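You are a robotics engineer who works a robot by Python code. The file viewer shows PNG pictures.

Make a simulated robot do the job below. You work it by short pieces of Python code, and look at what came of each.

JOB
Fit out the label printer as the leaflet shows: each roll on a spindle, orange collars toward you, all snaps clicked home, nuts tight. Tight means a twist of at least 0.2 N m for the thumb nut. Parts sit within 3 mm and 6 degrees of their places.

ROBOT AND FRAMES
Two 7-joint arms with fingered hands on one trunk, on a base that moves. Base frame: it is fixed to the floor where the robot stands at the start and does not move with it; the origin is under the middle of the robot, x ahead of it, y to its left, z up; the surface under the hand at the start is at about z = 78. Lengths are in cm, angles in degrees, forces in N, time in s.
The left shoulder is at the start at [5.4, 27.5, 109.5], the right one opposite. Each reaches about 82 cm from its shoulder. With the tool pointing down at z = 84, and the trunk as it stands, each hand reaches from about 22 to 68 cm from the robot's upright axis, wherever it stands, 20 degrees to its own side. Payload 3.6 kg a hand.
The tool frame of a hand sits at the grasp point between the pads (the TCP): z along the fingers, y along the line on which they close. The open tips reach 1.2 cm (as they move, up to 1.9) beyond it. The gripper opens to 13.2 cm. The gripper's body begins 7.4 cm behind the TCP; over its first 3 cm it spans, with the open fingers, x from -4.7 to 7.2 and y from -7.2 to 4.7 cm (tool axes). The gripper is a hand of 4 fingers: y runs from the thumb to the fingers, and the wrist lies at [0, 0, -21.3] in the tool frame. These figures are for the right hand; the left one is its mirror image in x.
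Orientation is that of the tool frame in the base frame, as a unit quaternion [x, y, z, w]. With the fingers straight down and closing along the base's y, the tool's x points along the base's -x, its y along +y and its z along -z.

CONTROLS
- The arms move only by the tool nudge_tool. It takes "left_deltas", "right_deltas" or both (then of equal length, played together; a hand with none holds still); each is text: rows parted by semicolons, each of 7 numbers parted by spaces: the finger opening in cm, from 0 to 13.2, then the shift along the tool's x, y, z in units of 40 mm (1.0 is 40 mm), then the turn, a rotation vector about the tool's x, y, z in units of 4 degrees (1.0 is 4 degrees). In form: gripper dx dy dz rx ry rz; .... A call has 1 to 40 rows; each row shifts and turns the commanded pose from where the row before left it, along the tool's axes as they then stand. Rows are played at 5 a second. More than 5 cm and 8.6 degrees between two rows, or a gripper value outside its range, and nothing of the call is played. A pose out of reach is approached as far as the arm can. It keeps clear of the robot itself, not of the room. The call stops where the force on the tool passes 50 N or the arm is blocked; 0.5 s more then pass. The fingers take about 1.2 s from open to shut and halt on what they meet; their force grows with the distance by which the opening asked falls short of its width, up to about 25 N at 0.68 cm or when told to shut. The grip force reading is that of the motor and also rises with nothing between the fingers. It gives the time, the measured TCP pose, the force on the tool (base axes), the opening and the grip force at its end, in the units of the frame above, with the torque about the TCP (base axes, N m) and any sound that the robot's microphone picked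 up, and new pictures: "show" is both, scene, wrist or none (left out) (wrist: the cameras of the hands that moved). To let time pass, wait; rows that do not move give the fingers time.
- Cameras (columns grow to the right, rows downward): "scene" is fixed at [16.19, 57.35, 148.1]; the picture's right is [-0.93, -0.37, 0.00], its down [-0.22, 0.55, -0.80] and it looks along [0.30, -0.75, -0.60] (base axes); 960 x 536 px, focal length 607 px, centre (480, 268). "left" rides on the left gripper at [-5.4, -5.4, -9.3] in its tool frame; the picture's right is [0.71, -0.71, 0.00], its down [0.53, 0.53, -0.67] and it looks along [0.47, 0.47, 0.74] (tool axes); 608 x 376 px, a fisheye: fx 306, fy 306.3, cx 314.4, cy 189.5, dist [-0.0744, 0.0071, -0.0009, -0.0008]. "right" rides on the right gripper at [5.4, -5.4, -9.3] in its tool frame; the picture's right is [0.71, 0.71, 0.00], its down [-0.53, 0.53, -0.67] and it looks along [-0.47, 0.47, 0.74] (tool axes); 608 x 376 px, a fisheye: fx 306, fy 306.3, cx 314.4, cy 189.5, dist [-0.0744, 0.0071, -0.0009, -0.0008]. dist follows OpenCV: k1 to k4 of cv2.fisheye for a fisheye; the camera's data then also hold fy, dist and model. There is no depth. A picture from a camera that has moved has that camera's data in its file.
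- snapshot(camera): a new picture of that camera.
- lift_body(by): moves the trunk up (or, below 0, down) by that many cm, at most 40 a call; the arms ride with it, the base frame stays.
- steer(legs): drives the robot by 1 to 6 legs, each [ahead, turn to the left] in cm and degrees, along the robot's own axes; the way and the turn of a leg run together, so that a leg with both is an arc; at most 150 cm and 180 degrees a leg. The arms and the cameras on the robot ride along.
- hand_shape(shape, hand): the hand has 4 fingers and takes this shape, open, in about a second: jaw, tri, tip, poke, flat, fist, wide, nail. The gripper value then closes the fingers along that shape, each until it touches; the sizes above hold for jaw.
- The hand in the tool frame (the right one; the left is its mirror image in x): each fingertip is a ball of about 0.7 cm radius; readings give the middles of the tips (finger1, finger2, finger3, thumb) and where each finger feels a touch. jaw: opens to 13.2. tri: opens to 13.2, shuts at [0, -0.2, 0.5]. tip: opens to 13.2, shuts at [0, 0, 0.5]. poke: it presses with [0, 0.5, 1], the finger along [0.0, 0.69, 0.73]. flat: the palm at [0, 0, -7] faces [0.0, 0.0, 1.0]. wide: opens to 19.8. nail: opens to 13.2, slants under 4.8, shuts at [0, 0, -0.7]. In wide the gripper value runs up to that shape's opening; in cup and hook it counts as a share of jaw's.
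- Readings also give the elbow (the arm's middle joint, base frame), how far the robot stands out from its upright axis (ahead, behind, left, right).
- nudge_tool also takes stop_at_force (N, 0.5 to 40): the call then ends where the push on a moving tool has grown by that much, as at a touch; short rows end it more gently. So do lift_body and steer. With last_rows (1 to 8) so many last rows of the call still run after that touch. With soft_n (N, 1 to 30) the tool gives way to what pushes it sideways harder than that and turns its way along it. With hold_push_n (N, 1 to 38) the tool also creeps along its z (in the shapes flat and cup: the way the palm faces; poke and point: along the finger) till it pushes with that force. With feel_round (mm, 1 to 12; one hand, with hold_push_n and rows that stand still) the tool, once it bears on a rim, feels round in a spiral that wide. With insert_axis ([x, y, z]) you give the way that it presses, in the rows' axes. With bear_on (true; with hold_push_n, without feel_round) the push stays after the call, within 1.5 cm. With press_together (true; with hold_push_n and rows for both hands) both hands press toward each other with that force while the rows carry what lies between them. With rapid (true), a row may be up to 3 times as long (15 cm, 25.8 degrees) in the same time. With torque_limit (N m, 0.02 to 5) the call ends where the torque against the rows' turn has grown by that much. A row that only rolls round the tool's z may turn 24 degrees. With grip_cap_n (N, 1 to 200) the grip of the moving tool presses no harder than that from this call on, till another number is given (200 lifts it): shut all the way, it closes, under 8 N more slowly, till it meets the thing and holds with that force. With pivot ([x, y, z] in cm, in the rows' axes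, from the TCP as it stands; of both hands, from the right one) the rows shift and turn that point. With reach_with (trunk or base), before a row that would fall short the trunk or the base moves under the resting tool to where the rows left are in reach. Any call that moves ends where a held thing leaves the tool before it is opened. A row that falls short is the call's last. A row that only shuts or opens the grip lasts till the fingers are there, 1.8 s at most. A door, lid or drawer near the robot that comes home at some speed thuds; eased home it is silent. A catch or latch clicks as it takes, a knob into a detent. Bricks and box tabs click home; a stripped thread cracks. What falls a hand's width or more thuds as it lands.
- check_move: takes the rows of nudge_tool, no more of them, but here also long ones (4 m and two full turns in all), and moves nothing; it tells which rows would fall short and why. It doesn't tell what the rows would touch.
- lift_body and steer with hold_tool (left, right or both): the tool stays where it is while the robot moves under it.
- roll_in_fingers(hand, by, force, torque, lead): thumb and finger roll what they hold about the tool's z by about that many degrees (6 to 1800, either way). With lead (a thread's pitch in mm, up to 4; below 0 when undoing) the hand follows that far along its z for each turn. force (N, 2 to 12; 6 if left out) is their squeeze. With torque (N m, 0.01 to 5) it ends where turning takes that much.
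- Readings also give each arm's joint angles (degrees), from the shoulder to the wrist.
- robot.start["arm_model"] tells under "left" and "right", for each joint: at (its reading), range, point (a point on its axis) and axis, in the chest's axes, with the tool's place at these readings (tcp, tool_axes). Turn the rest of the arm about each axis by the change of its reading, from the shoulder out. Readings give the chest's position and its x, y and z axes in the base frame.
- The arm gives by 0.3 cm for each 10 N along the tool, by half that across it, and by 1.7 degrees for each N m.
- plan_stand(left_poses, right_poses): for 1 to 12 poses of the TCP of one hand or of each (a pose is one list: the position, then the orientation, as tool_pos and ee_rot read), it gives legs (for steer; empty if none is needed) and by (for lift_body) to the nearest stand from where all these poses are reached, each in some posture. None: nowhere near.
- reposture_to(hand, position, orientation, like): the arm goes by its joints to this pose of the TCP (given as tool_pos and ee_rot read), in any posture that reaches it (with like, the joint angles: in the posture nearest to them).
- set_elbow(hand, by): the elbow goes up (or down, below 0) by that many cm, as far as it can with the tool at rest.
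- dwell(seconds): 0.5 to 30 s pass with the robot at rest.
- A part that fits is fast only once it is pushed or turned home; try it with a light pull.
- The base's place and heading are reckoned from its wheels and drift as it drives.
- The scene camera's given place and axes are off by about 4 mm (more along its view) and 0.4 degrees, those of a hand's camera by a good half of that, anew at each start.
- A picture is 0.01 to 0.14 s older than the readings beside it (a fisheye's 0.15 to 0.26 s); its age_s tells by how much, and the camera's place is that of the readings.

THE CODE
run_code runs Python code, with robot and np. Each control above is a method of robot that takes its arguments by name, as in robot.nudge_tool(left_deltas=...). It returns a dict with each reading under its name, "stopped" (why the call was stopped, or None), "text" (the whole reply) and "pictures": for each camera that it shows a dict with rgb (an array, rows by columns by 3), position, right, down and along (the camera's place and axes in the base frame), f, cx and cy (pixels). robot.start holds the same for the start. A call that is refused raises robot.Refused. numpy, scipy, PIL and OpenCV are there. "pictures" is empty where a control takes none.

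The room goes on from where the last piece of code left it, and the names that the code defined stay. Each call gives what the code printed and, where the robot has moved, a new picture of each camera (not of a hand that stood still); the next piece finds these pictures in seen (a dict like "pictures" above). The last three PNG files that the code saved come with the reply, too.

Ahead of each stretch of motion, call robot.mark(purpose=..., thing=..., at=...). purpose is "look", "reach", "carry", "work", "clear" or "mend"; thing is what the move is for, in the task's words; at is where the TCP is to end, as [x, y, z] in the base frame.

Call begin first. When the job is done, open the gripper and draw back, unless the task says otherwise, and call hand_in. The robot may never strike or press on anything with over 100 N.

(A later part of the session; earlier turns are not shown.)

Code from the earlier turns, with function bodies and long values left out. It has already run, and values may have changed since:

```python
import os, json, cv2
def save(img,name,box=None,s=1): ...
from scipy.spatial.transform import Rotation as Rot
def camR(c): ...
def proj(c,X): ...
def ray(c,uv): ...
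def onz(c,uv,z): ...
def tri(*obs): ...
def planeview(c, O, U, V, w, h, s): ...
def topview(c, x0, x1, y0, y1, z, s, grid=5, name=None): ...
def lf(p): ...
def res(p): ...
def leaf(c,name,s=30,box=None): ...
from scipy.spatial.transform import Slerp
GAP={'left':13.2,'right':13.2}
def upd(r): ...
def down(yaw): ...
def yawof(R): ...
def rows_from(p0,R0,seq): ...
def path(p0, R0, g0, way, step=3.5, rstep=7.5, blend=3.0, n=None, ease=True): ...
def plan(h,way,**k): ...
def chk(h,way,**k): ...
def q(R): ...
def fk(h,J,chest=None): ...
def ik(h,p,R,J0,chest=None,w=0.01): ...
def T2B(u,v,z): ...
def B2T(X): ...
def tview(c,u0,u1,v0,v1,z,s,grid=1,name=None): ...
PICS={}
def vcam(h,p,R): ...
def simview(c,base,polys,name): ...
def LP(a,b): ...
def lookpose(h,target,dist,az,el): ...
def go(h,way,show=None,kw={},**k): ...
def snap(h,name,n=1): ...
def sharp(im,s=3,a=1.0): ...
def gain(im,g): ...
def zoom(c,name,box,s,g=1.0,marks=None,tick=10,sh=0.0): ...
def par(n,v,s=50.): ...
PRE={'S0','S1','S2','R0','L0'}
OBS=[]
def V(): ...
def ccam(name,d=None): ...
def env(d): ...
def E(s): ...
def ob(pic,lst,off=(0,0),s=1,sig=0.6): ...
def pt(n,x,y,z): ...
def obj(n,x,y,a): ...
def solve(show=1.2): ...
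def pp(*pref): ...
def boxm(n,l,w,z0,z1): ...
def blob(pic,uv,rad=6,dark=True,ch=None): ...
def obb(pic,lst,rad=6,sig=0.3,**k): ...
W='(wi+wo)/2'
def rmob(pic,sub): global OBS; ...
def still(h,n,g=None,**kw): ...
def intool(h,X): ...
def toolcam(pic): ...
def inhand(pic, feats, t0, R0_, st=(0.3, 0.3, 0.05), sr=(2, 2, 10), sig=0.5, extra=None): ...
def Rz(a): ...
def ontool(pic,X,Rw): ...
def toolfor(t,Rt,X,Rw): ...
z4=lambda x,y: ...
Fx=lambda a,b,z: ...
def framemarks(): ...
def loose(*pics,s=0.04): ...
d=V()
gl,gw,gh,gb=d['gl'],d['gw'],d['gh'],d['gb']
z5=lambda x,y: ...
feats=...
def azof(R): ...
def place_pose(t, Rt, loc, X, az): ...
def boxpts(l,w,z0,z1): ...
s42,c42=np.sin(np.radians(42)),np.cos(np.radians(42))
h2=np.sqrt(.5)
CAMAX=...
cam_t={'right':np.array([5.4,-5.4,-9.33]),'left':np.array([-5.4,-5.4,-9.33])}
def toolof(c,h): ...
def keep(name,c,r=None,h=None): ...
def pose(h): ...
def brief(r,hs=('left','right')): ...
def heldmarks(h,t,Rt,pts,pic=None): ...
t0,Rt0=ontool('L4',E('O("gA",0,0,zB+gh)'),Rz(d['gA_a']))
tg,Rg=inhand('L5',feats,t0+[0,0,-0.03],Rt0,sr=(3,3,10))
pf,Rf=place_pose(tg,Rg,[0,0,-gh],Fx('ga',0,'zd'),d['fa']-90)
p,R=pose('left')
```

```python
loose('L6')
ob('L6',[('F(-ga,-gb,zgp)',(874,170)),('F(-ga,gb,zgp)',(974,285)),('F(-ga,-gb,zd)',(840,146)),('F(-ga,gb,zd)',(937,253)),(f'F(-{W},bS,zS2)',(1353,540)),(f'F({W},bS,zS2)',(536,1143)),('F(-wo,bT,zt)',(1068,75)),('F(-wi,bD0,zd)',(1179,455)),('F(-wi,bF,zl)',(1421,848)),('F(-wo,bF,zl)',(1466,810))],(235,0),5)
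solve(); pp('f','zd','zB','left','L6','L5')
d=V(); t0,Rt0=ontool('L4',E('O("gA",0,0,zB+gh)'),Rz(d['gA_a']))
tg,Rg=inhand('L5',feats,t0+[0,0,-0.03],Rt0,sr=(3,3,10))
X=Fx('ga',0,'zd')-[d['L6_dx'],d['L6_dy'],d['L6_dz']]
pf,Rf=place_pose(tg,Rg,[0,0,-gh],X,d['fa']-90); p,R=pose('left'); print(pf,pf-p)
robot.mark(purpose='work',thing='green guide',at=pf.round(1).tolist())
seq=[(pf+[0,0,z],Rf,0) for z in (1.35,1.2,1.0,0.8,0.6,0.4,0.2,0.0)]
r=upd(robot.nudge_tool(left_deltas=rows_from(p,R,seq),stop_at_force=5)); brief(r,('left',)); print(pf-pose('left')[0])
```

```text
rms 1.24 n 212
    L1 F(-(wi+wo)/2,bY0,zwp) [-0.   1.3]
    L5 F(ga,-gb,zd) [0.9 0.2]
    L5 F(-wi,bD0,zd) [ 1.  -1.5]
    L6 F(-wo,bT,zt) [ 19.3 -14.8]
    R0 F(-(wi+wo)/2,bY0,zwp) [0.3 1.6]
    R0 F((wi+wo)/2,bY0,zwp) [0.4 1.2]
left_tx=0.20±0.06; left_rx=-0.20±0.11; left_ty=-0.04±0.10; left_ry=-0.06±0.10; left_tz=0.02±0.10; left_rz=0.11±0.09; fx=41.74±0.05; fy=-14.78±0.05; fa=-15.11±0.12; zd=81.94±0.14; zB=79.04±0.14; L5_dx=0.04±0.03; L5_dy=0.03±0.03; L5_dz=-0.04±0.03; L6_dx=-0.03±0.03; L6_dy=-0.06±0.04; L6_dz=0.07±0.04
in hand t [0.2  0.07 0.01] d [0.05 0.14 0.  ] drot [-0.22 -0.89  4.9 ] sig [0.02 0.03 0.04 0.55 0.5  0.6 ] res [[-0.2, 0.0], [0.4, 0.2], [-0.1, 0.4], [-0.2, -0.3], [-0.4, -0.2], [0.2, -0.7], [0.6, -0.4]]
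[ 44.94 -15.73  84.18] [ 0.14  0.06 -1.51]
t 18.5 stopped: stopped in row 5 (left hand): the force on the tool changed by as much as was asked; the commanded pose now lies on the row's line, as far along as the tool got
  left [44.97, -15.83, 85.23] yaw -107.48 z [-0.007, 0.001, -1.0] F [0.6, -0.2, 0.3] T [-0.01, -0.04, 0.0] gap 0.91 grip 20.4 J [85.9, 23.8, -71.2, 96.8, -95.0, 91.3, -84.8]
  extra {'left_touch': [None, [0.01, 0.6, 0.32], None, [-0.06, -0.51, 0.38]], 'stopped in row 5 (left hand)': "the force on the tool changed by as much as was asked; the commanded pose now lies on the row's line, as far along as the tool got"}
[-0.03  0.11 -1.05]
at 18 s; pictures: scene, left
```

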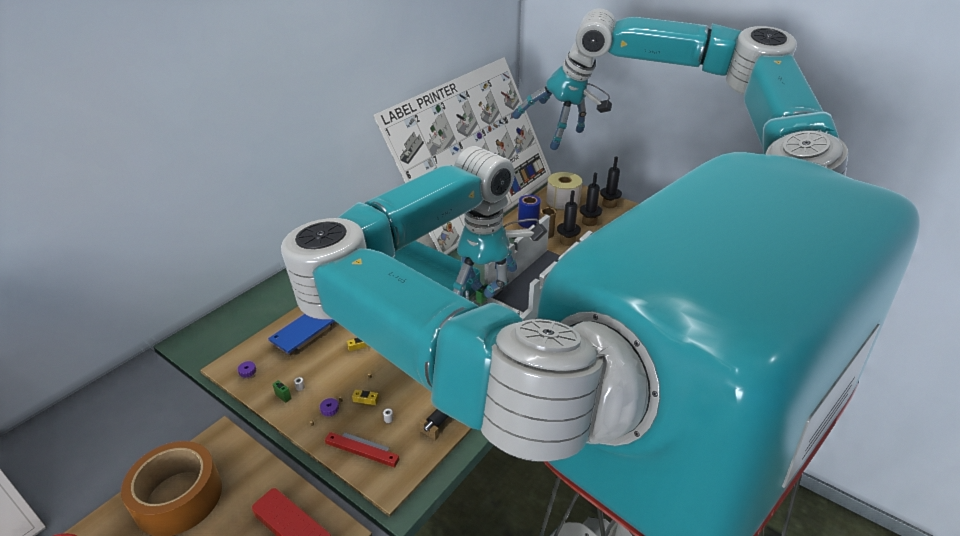

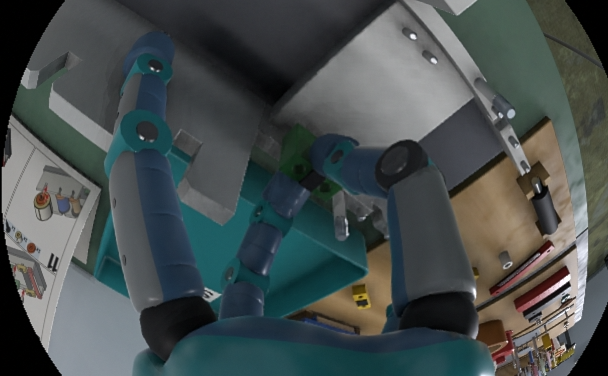

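```python
rmob('L6','F(-wo,bT,zt)'); ob('L6',[('F(-wi,bT,zt)',(1068,75))],(235,0),5) if False else None
L7=snap('left','L7',8); loose('L7')
def gray(pic): return cv2.cvtColor(PICS[pic]['rgb'],cv2.COLOR_RGB2GRAY)
def track(a,b,uv,guess,rad=7,sr=5):
    S=5; ga_,gb_=gray(a).astype(np.float32),gray(b).astype(np.float32)
    def cut(g,u,r): return cv2.warpAffine(g,np.array([[S,0,(r-u[0])*S],[0,S,(r-u[1])*S]]),(2*r*S+1,2*r*S+1),flags=cv2.INTER_CUBIC,borderMode=cv2.BORDER_REPLICATE)
    m=cv2.matchTemplate(cut(gb_,guess,rad+sr),cut(ga_,uv,rad),cv2.TM_CCOEFF_NORMED); _,v,_,l=cv2.minMaxLoc(m)
    return np.array(guess)+np.array(l)/S-sr,v
def carry_obs(a,b,pref='F(',thr=0.85,skip=()):
    cb=ccam(b); n=0
    for o in [o for o in OBS if o[0]==a and o[1].startswith(pref) and not any(s in o[1] for s in skip)]:
        g=proj(cb,E(o[1]))
        if not(8<g[0]<600 and 8<g[1]<368): continue
        u,v=track(a,b,o[2],g)
        if v>thr: ob(b,[(o[1],u)],sig=o[3]); n+=1
    print('tracked',n)
carry_obs('L6','L7',skip=(',zd)',))
solve(); pp('f','zd','zB','left','L6','L5','L7')
d=V(); t0,Rt0=ontool('L4',E('O("gA",0,0,zB+gh)'),Rz(d['gA_a']))
tg,Rg=inhand('L5',feats,t0+[0,0,-0.03],Rt0,sr=(3,3,10))
zoom(ccam('L7'),'a.png',(240,90,375,215),10,-0.6,marks=framemarks()+[heldmarks('left',tg,Rg,b,'L7') for b in boxpts(gl,gw,-gh,0)])
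zoom(ccam('L7'),'b.png',(240,90,375,215),10,-0.6)
def toF(X):
    d=V(); return Rz(-d['fa']).apply(np.array(X)-[d['fx'],d['fy'],0])
def dpic(n): d=V(); return np.array([d.get(n+'_d'+k,0) for k in 'xyz'])
for s in (1,-1): print(toF(heldmarks('left',tg,Rg,[s*gb,0,-gh],'L7')+dpic('L7')))
pp('ga','gb','zgp')
```

```text
tracked 6
rms 0.37 n 217
    L1 F(-(wi+wo)/2,bY0,zwp) [-0.1  1.4]
    L5 F(ga,-gb,zd) [0.9 0.1]
    L5 F(-wi,bD0,zd) [ 0.8 -1.3]
    R0 F(-(wi+wo)/2,bY0,zwp) [0.4 1.6]
    R0 F((wi+wo)/2,bY0,zwp) [0.3 1.2]
left_tx=0.17±0.05; left_rx=-0.11±0.11; left_ty=-0.03±0.09; left_ry=0.03±0.09; left_tz=0.02±0.10; left_rz=0.10±0.09; fx=41.75±0.05; fy=-14.83±0.04; fa=-15.14±0.11; zd=81.98±0.14; zB=79.02±0.14; L5_dx=0.06±0.03; L5_dy=-0.00±0.03; L5_dz=-0.03±0.03; L6_dx=0.02±0.03; L6_dy=-0.06±0.03; L6_dz=0.02±0.03; L7_dx=-0.09±0.03; L7_dy=0.04±0.03; L7_dz=0.01±0.03
in hand t [0.17 0.1  0.02] d [ 0.04  0.17 -0.  ] drot [-0.1  -0.94  4.88] sig [0.02 0.03 0.04 0.55 0.5  0.6 ] res [[-0.2, 0.0], [0.4, 0.1], [-0.1, 0.4], [-0.2, -0.3], [-0.4, -0.2], [0.2, -0.7], [0.6, -0.4]]
[ 3.37 -0.68 82.93]
[ 3.36  0.69 82.91]
ga=3.38±0.01; gb=0.69±0.01; zgp=82.96±0.14
at 18 s; pictures: a.png, b.png
```

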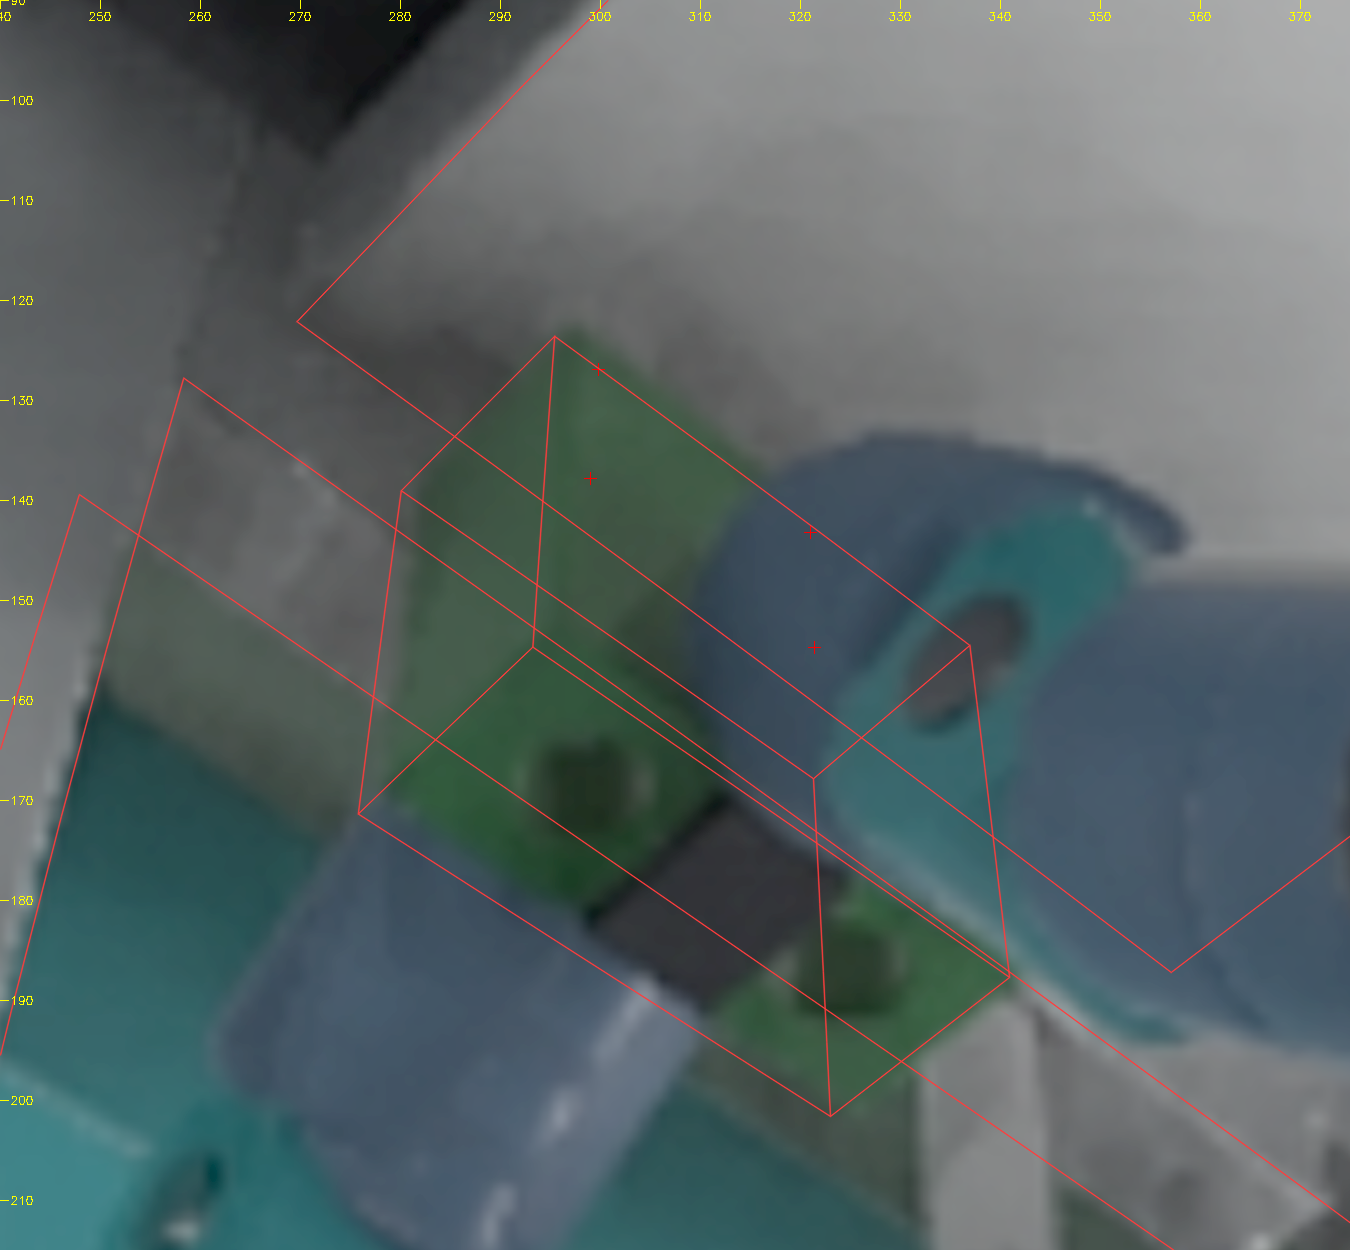

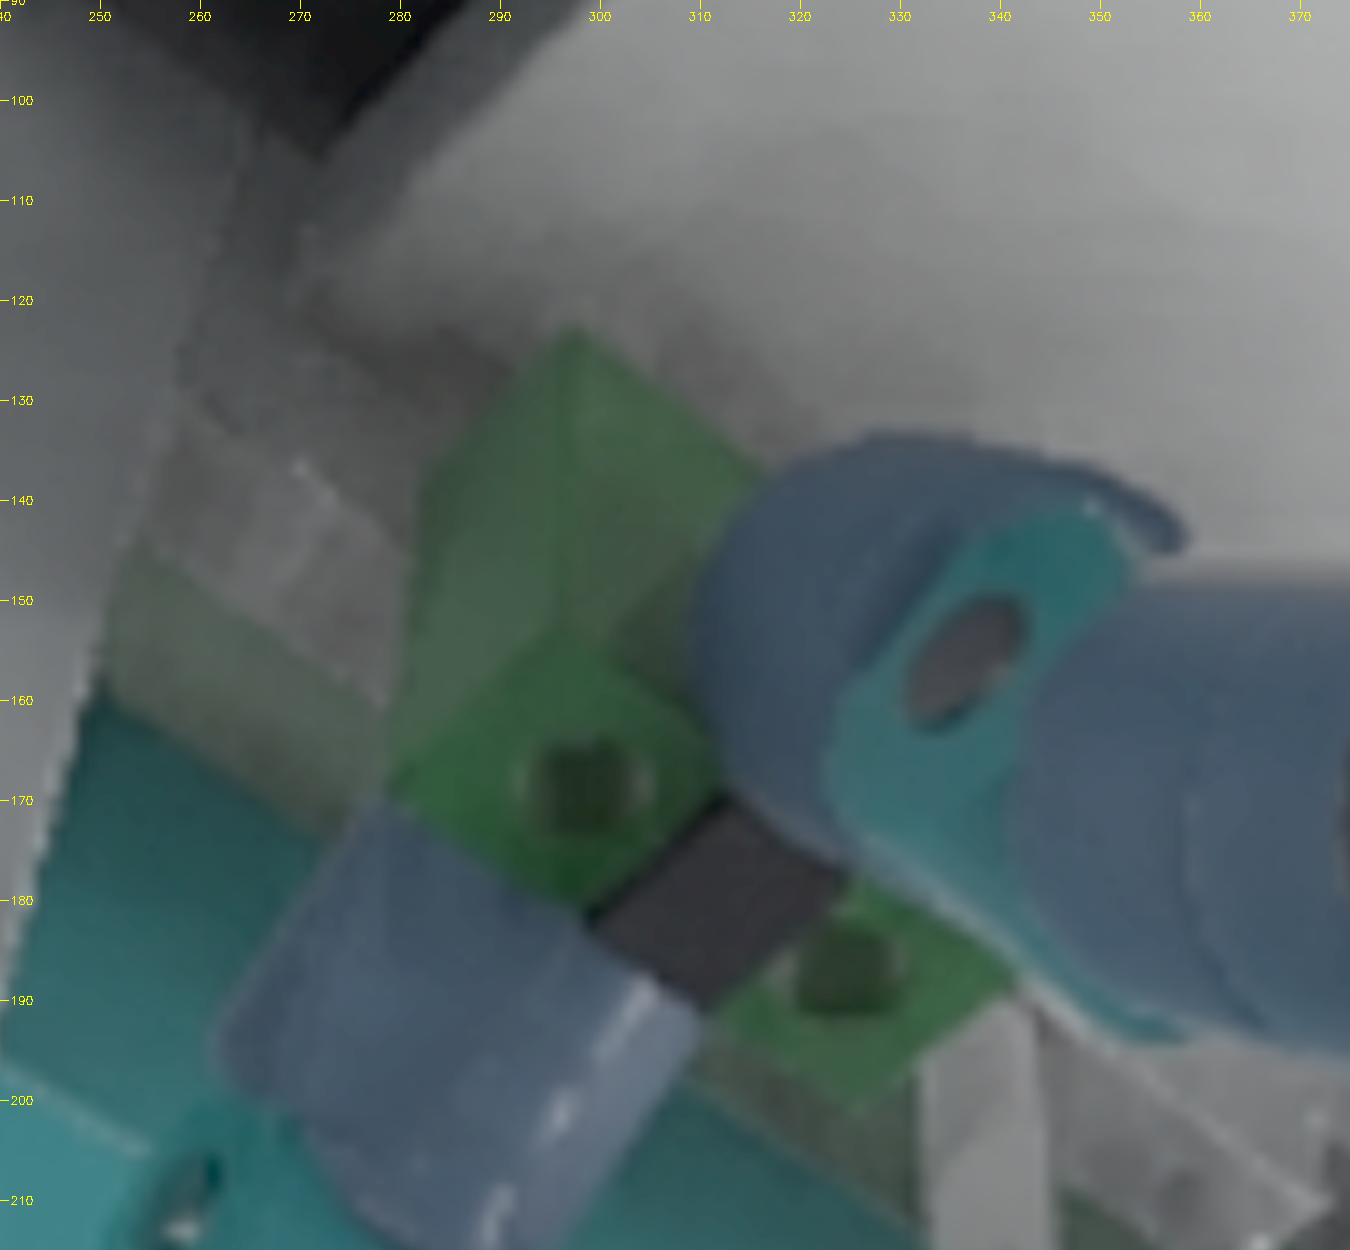

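```python
def loose(*pics,s=0.06,sr=0.15):
    for n in pics:
        for k in 'xyz': par(n+'_d'+k,0,s); par(n+'_w'+k,0,sr)
def ccam(name,d=None):
    d=d or V(); c=dict(PICS[name]); h=c.get('hand','scene'); R=camR(c)
    t=np.array([d[h+'_t'+k] for k in 'xyz']); w=np.radians([d[h+'_r'+k] for k in 'xyz'])
    pos=np.array(c['position'])+R@t; R=R@Rot.from_rotvec(w).as_matrix()
    if name+'_wx' in d:
        Q=Rot.from_rotvec(np.radians([d[name+'_w'+k] for k in 'xyz'])); dd=np.array([d[name+'_d'+k] for k in 'xyz']); tp=c['tp']
        pos=tp+dd+Q.apply(pos-tp); R=Q.as_matrix()@R; c['tp']=tp+dd; c['tq']=(Q*Rot.from_quat(c['tq'])).as_quat()
    if name in PRE or h=='scene':
        Q=Rot.from_euler('z',d['oa'],degrees=True).as_matrix(); pos=Q@pos+[d['ox'],d['oy'],0]; R=Q@R
    c.update(position=pos,right=R[:,0],down=R[:,1],along=R[:,2]); return c
def cpose(pic): c=ccam(pic); return c['tp'],Rot.from_quat(c['tq'])
def heldmarks(h,t,Rt,pts,pic=None):
    p,R=cpose(pic); return p+R.apply(t+Rt.apply(np.array(pts,float)))
def ontool(pic,X,Rw):
    p,R=cpose(pic); return R.inv().apply(X-p),R.inv()*Rw
loose('L0','R0','L1','L2','L3','L4','L5','L6','L7')
obb('L4',[('Q("nA")',None),('O("yA",(bY0-bY1)/2,0,zB+yh)',None),('O("yA",-(bY0-bY1)/2,0,zB+yh)',None),('O("yB",(bY0-bY1)/2,0,zB+yh)',None),('Q("spA")',None)],rad=8.5)
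solve(); pp('f','zd','zB','left','L')
d=V(); t0,Rt0=ontool('L4',E('O("gA",0,0,zB+gh)'),Rz(d['gA_a']))
tg,Rg=inhand('L5',feats,t0+[0,0,-0.03],Rt0,sr=(3,3,10))
for s in (1,-1): print(toF(heldmarks('left',tg,Rg,[s*gb,0,-gh],'L7')))
r=still('left',6,hold_push_n=12,soft_n=3); print(r['text'][:400])
```

```text
Q("nA") [484.64 162.52] dia cm 0.56
O("yA",(bY0-bY1)/2,0,zB+yh) [485.82  79.41] dia cm 0.44
O("yA",-(bY0-bY1)/2,0,zB+yh) [513.92  39.32] dia cm 0.43
O("yB",(bY0-bY1)/2,0,zB+yh) [204.51  63.11] dia cm 0.46
Q("spA") [362.1  224.41] dia cm 0.56
rms 0.35 n 222
    L1 F(-(wi+wo)/2,bY0,zwp) [-0.1  1.3]
    L5 F(ga,-gb,zd) [1.  0.1]
    L5 F(-wi,bD0,zd) [ 0.9 -1.3]
    R0 F(-(wi+wo)/2,bY0,zwp) [0.4 1.6]
    R0 F((wi+wo)/2,bY0,zwp) [0.3 1.2]
left_tx=0.17±0.07; left_rx=-0.09±0.12; left_ty=-0.03±0.10; left_ry=0.03±0.11; left_tz=-0.00±0.10; left_rz=0.11±0.11; fx=41.74±0.06; fy=-14.84±0.06; fa=-15.15±0.13; zd=81.98±0.14; zB=79.01±0.14; L1_dx=-0.00±0.06; L1_dy=-0.00±0.06; L1_dz=0.01±0.05; L2_dx=0.02±0.04; L2_dy=0.02±0.04; L2_dz=-0.02±0.04; L3_dx=0.02±0.04; L3_dy=-0.01±0.03; L3_dz=0.01±0.03; L5_dx=0.08±0.04; L5_dy=0.01±0.04; L5_dz=-0.03±0.04; L0_dx=-0.00±0.06; L0_dy=-0.02±0.06; L0_dz=-0.02±0.05; L6_dx=0.02±0.04; L6_dy=-0.07±0.04; L6_dz=0.02±0.04; L7_dx=-0.08±0.04; L7_dy=0.04±0.04; L7_dz=0.01±0.04; L0_wx=-0.07±0.14; L0_wy=0.04±0.13; L0_wz=0.00±0.13; L1_wx=0.03±0.13; L1_wy=0.06±0.14; L1_wz=-0.01±0.12; L2_wx=0.06±0.13; L2_wy=0.07±0.11; L2_wz=-0.04±0.09; L3_wx=0.01±0.11; L3_wy=-0.10±0.11; L3_wz=0.09±0.09; L4_dx=-0.07±0.04; L4_wx=0.02±0.13; L4_dy=0.01±0.03; L4_wy=0.06±0.13; L4_dz=0.02±0.04; L4_wz=-0.09±0.10; L5_wx=-0.13±0.13; L5_wy=0.05±0.14; L5_wz=-0.01±0.11; L6_wx=-0.00±0.13; L6_wy=-0.06±0.14; L6_wz=-0.02±0.12; L7_wx=-0.03±0.13; L7_wy=-0.07±0.14; L7_wz=0.01±0.12
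in hand t [0.16 0.06 0.03] d [ 0.04  0.05 -0.03] drot [ 0.11 -1.06  5.01] sig [0.02 0.03 0.04 0.56 0.51 0.6 ] res [[-0.2, 0.0], [0.3, 0.0], [-0.1, 0.5], [-0.3, -0.5], [-0.2, -0.2], [0.3, -0.7], [0.6, -0.3]]
[ 3.34 -0.68 82.93]
[ 3.32  0.7  82.9 ]
t 19.8 stopped: None
  left [44.92, -16.09, 84.3] yaw -107.51 z [-0.004, -0.005, -1.0] F [2.39, -0.03, 6.31] T [0.02, -0.05, 0.0] gap 0.91 grip 19.9 J [85.1, 23.5, -72.1, 96.5, -96.2, 90.3, -85.0]
  extra {'left_touch': [None, [0.05, 0.61, 0.44], None, [-0.08, -0.54, 0.33]], 'heard': 'snap'}
time: 19.8
left_tool_pos: [45.02, -15.89, 84.15]
left_ee_rot: [0.806, 0.591, -0.002, 0.0]
left_contact_force: [3.7, 0.9, 12.2]
left_mean force: [2.39, -0.03, 6.31]
left_ft_torque: [0.02, -0.05, 0.0]
left_finger_gap: 0.91
left_finger_force: 19.9
left_shape: tip
left_fingertips: [[-7.68, 0.03, 0.39], [0.05, 0.93, 0.46], [7.45, 0.05, 0.43], [0.0, -0.87, 0.41]]
left_touch: [-, [0.05, 0.61, 0.44], -, [
at 20 s; pictures: scene, left
```

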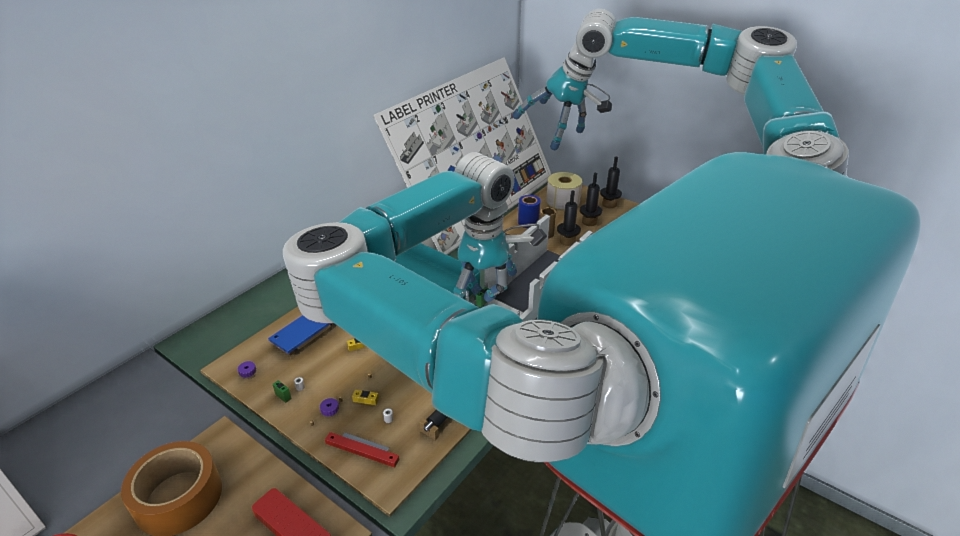

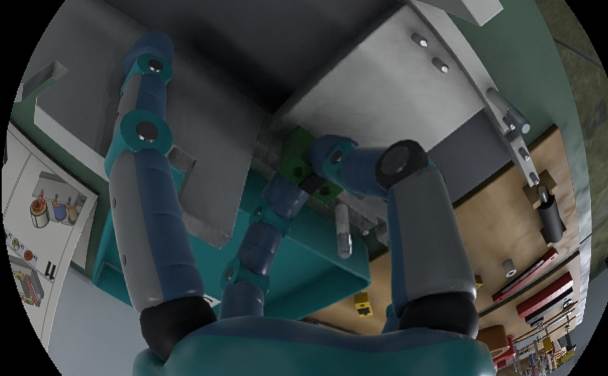

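```python
L8=snap('left','L8',8); loose('L8'); carry_obs('L7','L8',thr=0.8,skip=(',zd)',)); solve(9); pp('L8')
d=V()
gm=[np.array([Fx(f'ga+{b}',-a,f'zd+gh+{z}') for a,b,z in bb]) for bb in boxpts(gl,gw,-gh,0)]
zoom(ccam('L8'),'a.png',(240,95,375,220),10,-0.6,marks=gm+[Fx('ga','gb','zd+gh'),Fx('ga','-gb','zd+gh')])
r=upd(robot.nudge_tool(left_deltas=';'.join(['0 0 0 -0.02 0 0 0']*4+['0 0 0 0 0 0 0']*3))); brief(r,('left',))
```

```text
tracked 6
rms 0.35 n 228
L8_dx=-0.01±0.03; L8_wx=-0.10±0.14; L8_dy=0.15±0.04; L8_wy=-0.08±0.14; L8_dz=-0.01±0.04; L8_wz=-0.02±0.12
t 21.3 stopped: None
  left [45.06, -15.92, 84.25] yaw -107.58 z [-0.001, -0.008, -1.0] F [2.97, -0.99, 7.73] T [0.0, -0.05, 0.02] gap 0.91 grip 19.8 J [85.0, 23.7, -72.0, 96.9, -96.4, 90.1, -84.8]
  extra {'left_touch': [None, [0.03, 0.64, 0.36], None, [-0.01, -0.57, 0.42]]}
at 21 s; pictures: scene, a.png
```

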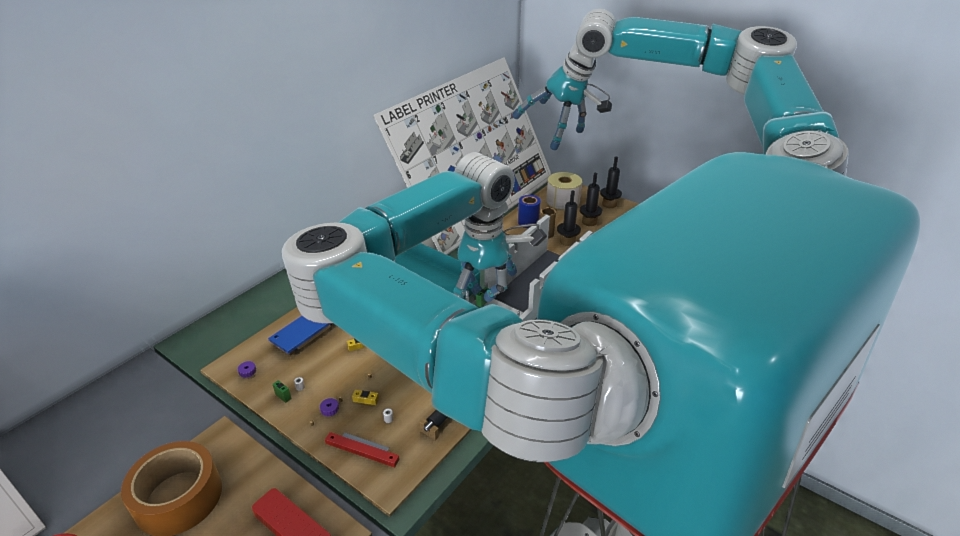

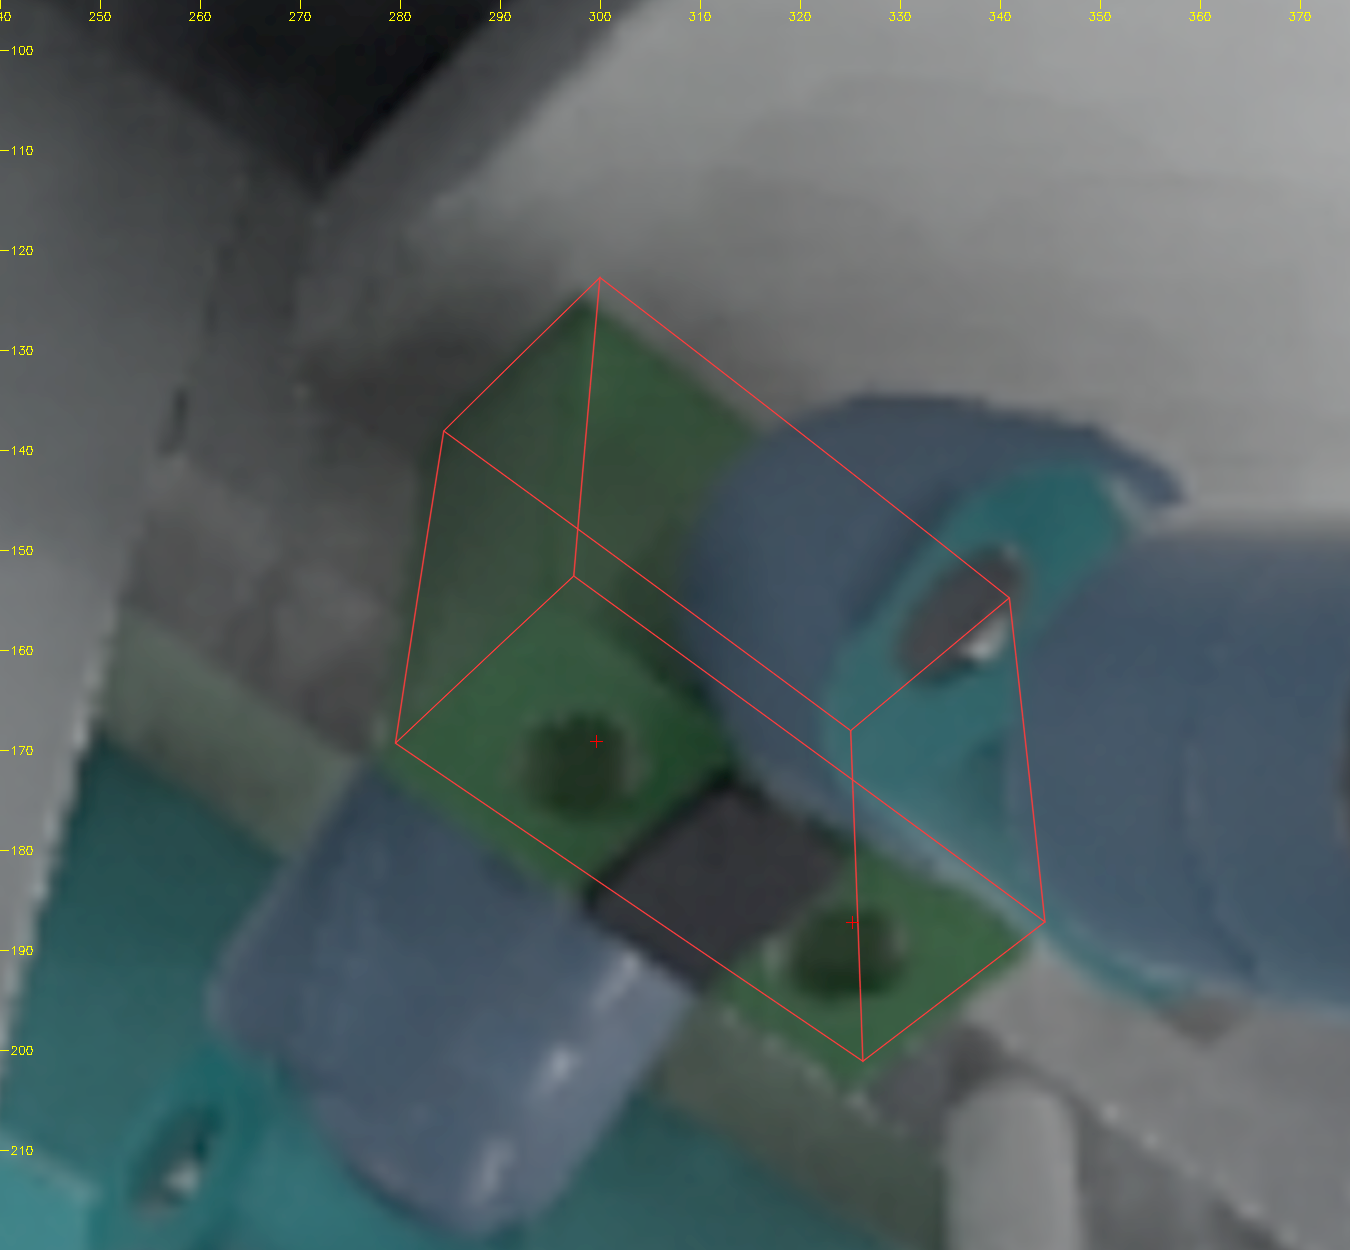

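```python
r=upd(robot.nudge_tool(left_deltas=';'.join(['0 0 0 -0.03 0 0 0']*3+['0 0 0 0 0 0 0']*3))); brief(r,('left',))
```

```text
t 22.6 stopped: None
  left [44.88, -15.99, 84.52] yaw -107.47 z [-0.003, -0.006, -1.0] F [2.93, -2.64, -1.12] T [-0.03, -0.02, -0.01] gap 0.92 grip 19.8 J [85.2, 23.8, -72.0, 97.0, -96.1, 90.3, -84.7]
  extra {'left_touch': [None, [0.0, 0.61, 0.46], None, [-0.08, -0.46, 0.32]]}
at 23 s; pictures: scene
```

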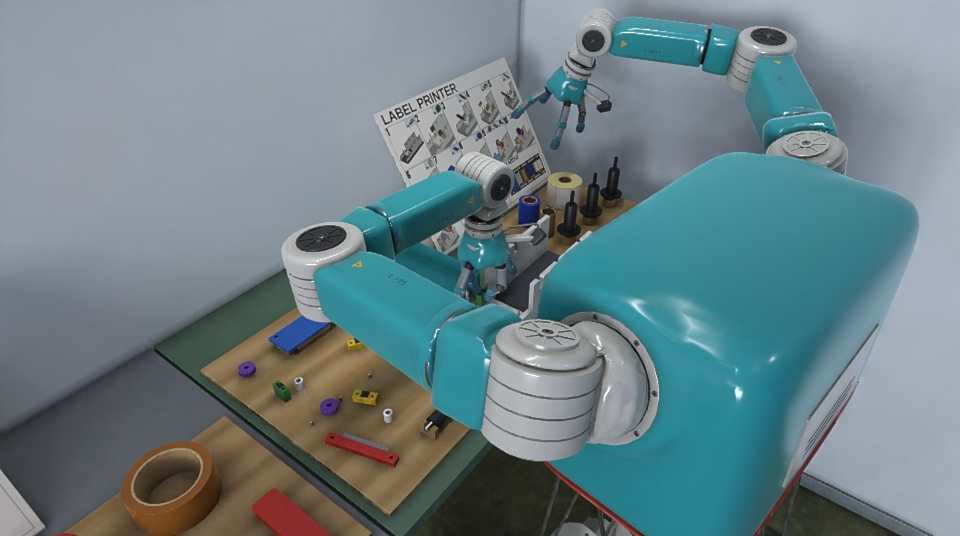

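```python
r=upd(robot.nudge_tool(left_deltas=';'.join(['0 0 0 -0.03 0 0 0']*1+['0 0 0 0 0 0 0']*3))); brief(r,('left',))
L9=snap('left','L9',6); loose('L9'); carry_obs('L8','L9',thr=0.8,skip=(',zd)',)); solve(9)
d=V()
for n in ('L8','L9'):
    c=ccam(n); u=blob(n,proj(c,Fx('ga+0.1','gb','zd+gh')),8)[0]; print(n,toF(onz(c,u,d['zd']+gh)))
print(toF(E('Q("spA")')), Rz(-d['gB_a']).apply(E('Q("spA")')-E('O("gB",0,0,zB)')))
zoom(ccam('L2'),'a.png',(325,140,400,220),14,1.5,tick=5)
```

```text
t 23.5 stopped: None
  left [44.9, -16.0, 84.52] yaw -107.49 z [-0.004, -0.004, -1.0] F [2.34, -1.4, -1.09] T [-0.03, -0.02, 0.01] gap 0.91 grip 20.4 J [85.2, 23.7, -72.0, 96.8, -96.0, 90.4, -84.8]
  extra {'left_touch': [None, [0.06, 0.64, 0.53], None, [-0.03, -0.47, 0.47]]}
tracked 6
rms 0.35 n 234
L8 [ 3.52  0.69 84.27]
L9 [ 3.54  0.74 84.27]
[15.82 29.73 80.46] [-0.42 -2.72  1.46]
at 24 s; pictures: scene, a.png
```

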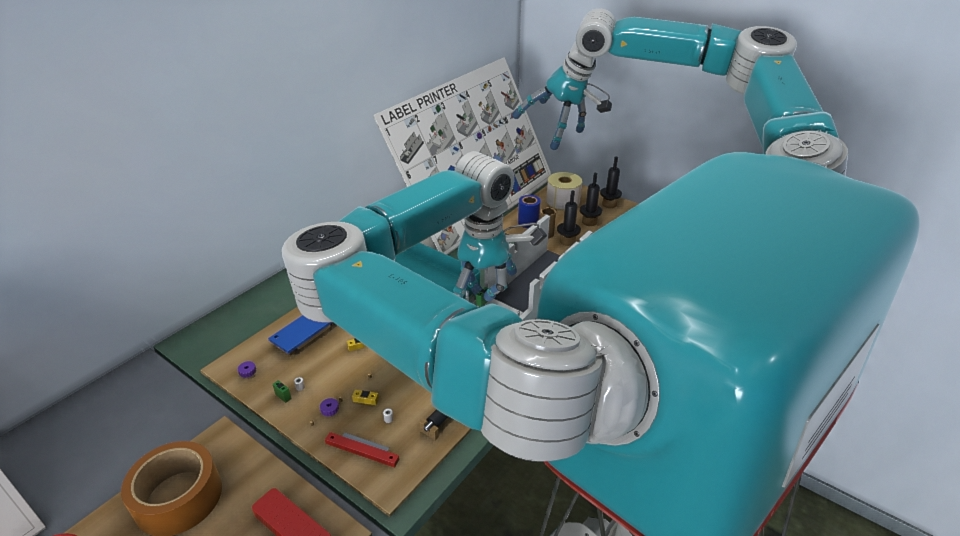

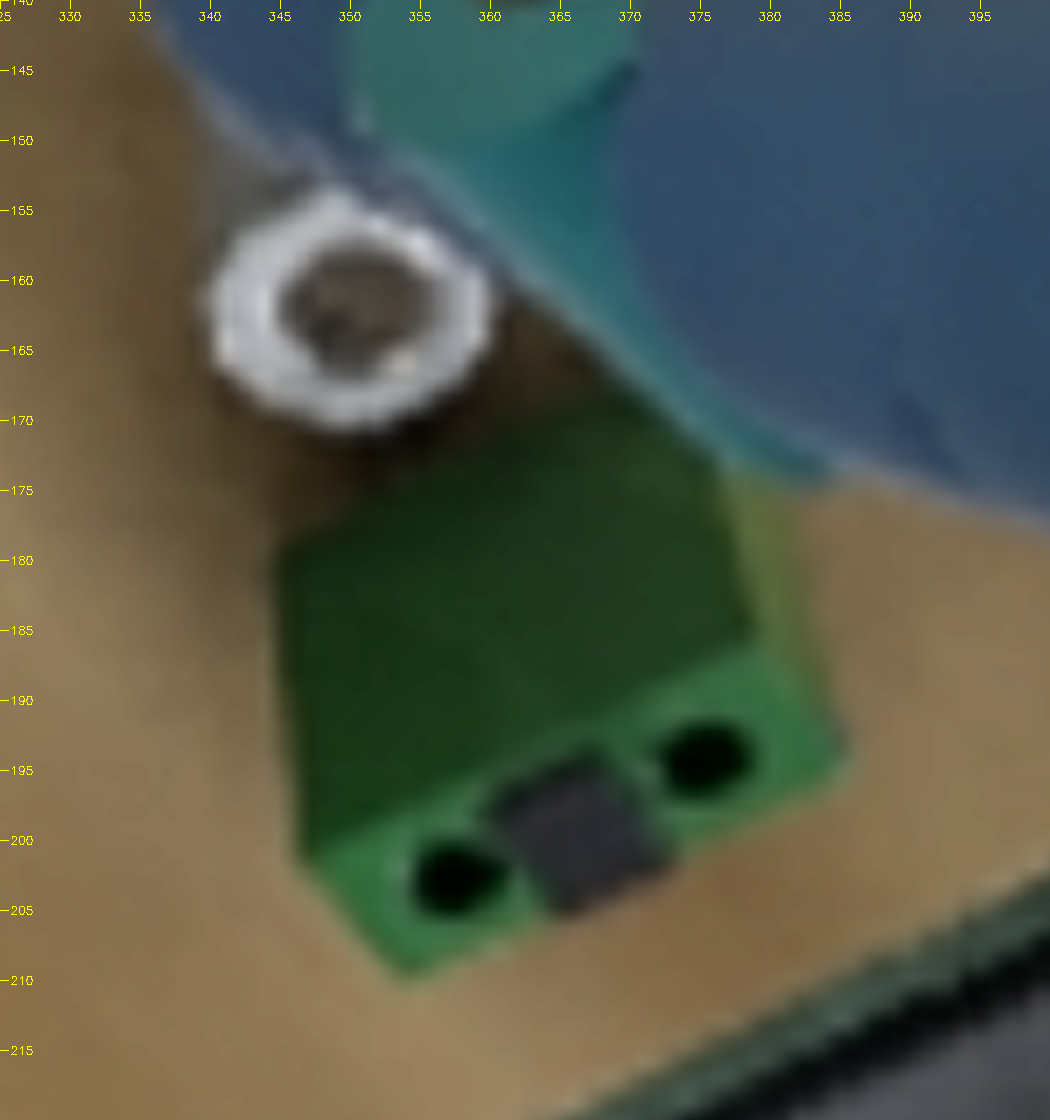

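```python
r=upd(robot.nudge_tool(left_deltas=';'.join(['0 0 0 -0.025 0 0 0']*2+['0 0 0 0 0 0 0']*3))); brief(r,('left',))
L10=snap('left','L10',6); loose('L10'); carry_obs('L9','L10',thr=0.8,skip=(',zd)',)); solve(9)
d=V()
for n in ('L10',):
    c=ccam(n); u=blob(n,proj(c,Fx('ga+0.1','gb','zd+gh')),8)[0]; print(n,toF(onz(c,u,d['zd']+gh)))
```

```text
t 24.6 stopped: None
  left [45.03, -15.93, 84.47] yaw -107.52 z [-0.007, -0.004, -1.0] F [0.35, -1.87, -5.85] T [0.0, -0.01, -0.01] gap 0.89 grip 19.7 J [85.3, 23.7, -71.9, 96.8, -95.9, 90.4, -85.0]
  extra {'left_touch': [None, [0.01, 0.57, 0.52], None, [0.08, -0.57, 0.47]]}
tracked 6
rms 0.35 n 240
L10 [ 3.52  0.78 84.27]
at 25 s; pictures: scene
```

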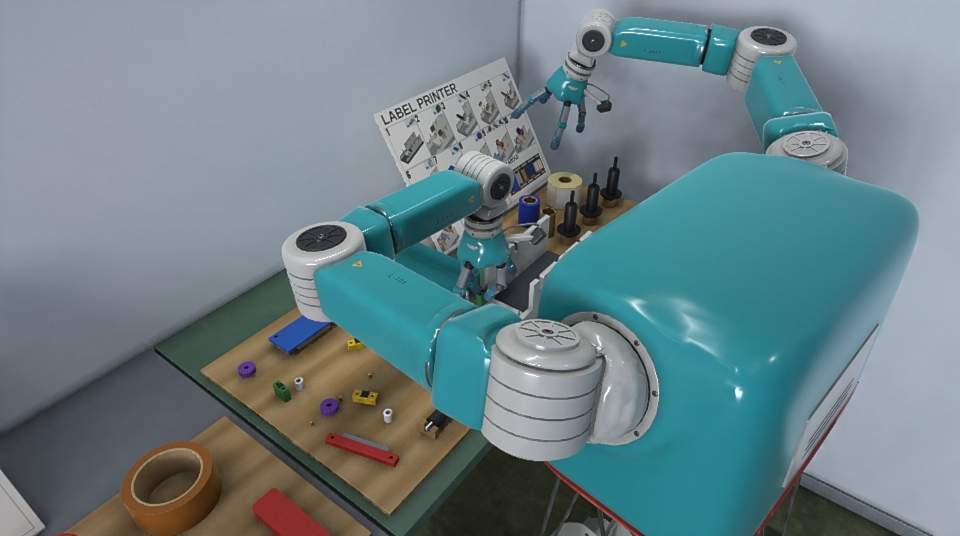

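```python
def slerp(A,B,t): return Slerp([0,1],Rot.concatenate([A,B]))([t])[0]
def multi(h,parts,**kw):
    # parts: list of pose sequences, played as one call (split if over 40 rows)
    p,R=pose(h); seq=[s for q_ in parts for s in q_]; r=None
    for i in range(0,len(seq),40):
        r=upd(robot.nudge_tool(**{h+'_deltas':rows_from(p,R,seq[i:i+40])},**kw)); p,R=seq[i:i+40][-1][:2]
        if r['stopped']: break
    GAP[h]=seq[-1][2]; brief(r,(h,)); return r
d=V(); p,R=pose('left')
robot.mark(purpose='clear',thing='green guide',at=(p+[0,0,6]).round(1).tolist())
r=multi('left',[[(p,R,2.2)],path(p,R,2.2,[(p+[0,0,1.6],R),(p+[-0.3,0.8,5],R)],step=2.0,ease=False)])
g=E('O("gB",0,0,zB+gh)'); Rg2=down(d['gB_a']+8); p,R=pose('left')
robot.mark(purpose='reach',thing='green guide',at=g.round(1).tolist())
r=go('left',[(p+[3,5,3],slerp(R,Rg2,0.12),2.2),(g+[-3,-4,9],slerp(R,Rg2,0.9),2.2),(g+[0,0,4],Rg2,1.9)],blend=5); print(r['left_fingertips'])
L11=snap('left','L11',8); loose('L11')
zoom(ccam('L11'),'a.png',(220,40,420,220),7,1.3,marks=boxm('gB',d['gl'],d['gw'],d['zB'],d['zB']+d['gh'])+[E('Q("spA")'),E('Q("nA")')])
S4=snap('scene','S4',6); zoom(ccam('S4'),'b.png',(425,255,545,355),10,1.2,sh=0.8,tick=5,marks=gm)
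```

```text
t 27.4 stopped: None
  left [44.64, -15.22, 89.6] yaw -107.45 z [-0.005, -0.004, -1.0] F [-0.7, -0.1, 0.1] T [-0.04, 0.03, -0.04] gap 2.25 grip 0.1 J [89.3, 26.1, -67.9, 99.3, -90.7, 94.4, -83.4]
t 31.0 stopped: None
  left [65.97, 12.12, 85.38] yaw -10.08 z [0.004, 0.003, -1.0] F [1.1, 0.4, 0.2] T [0.02, 0.01, 0.0] gap 1.66 grip 0.1 J [69.0, 70.1, -63.3, 99.6, -91.2, 87.1, -32.6]
[[-9.22, 0.03, -0.61], [-0.02, 1.52, 0.48], [9.51, -0.06, -0.9], [0.04, -1.57, 0.46]]
at 31 s; pictures: scene, left, a.png, b.png
```

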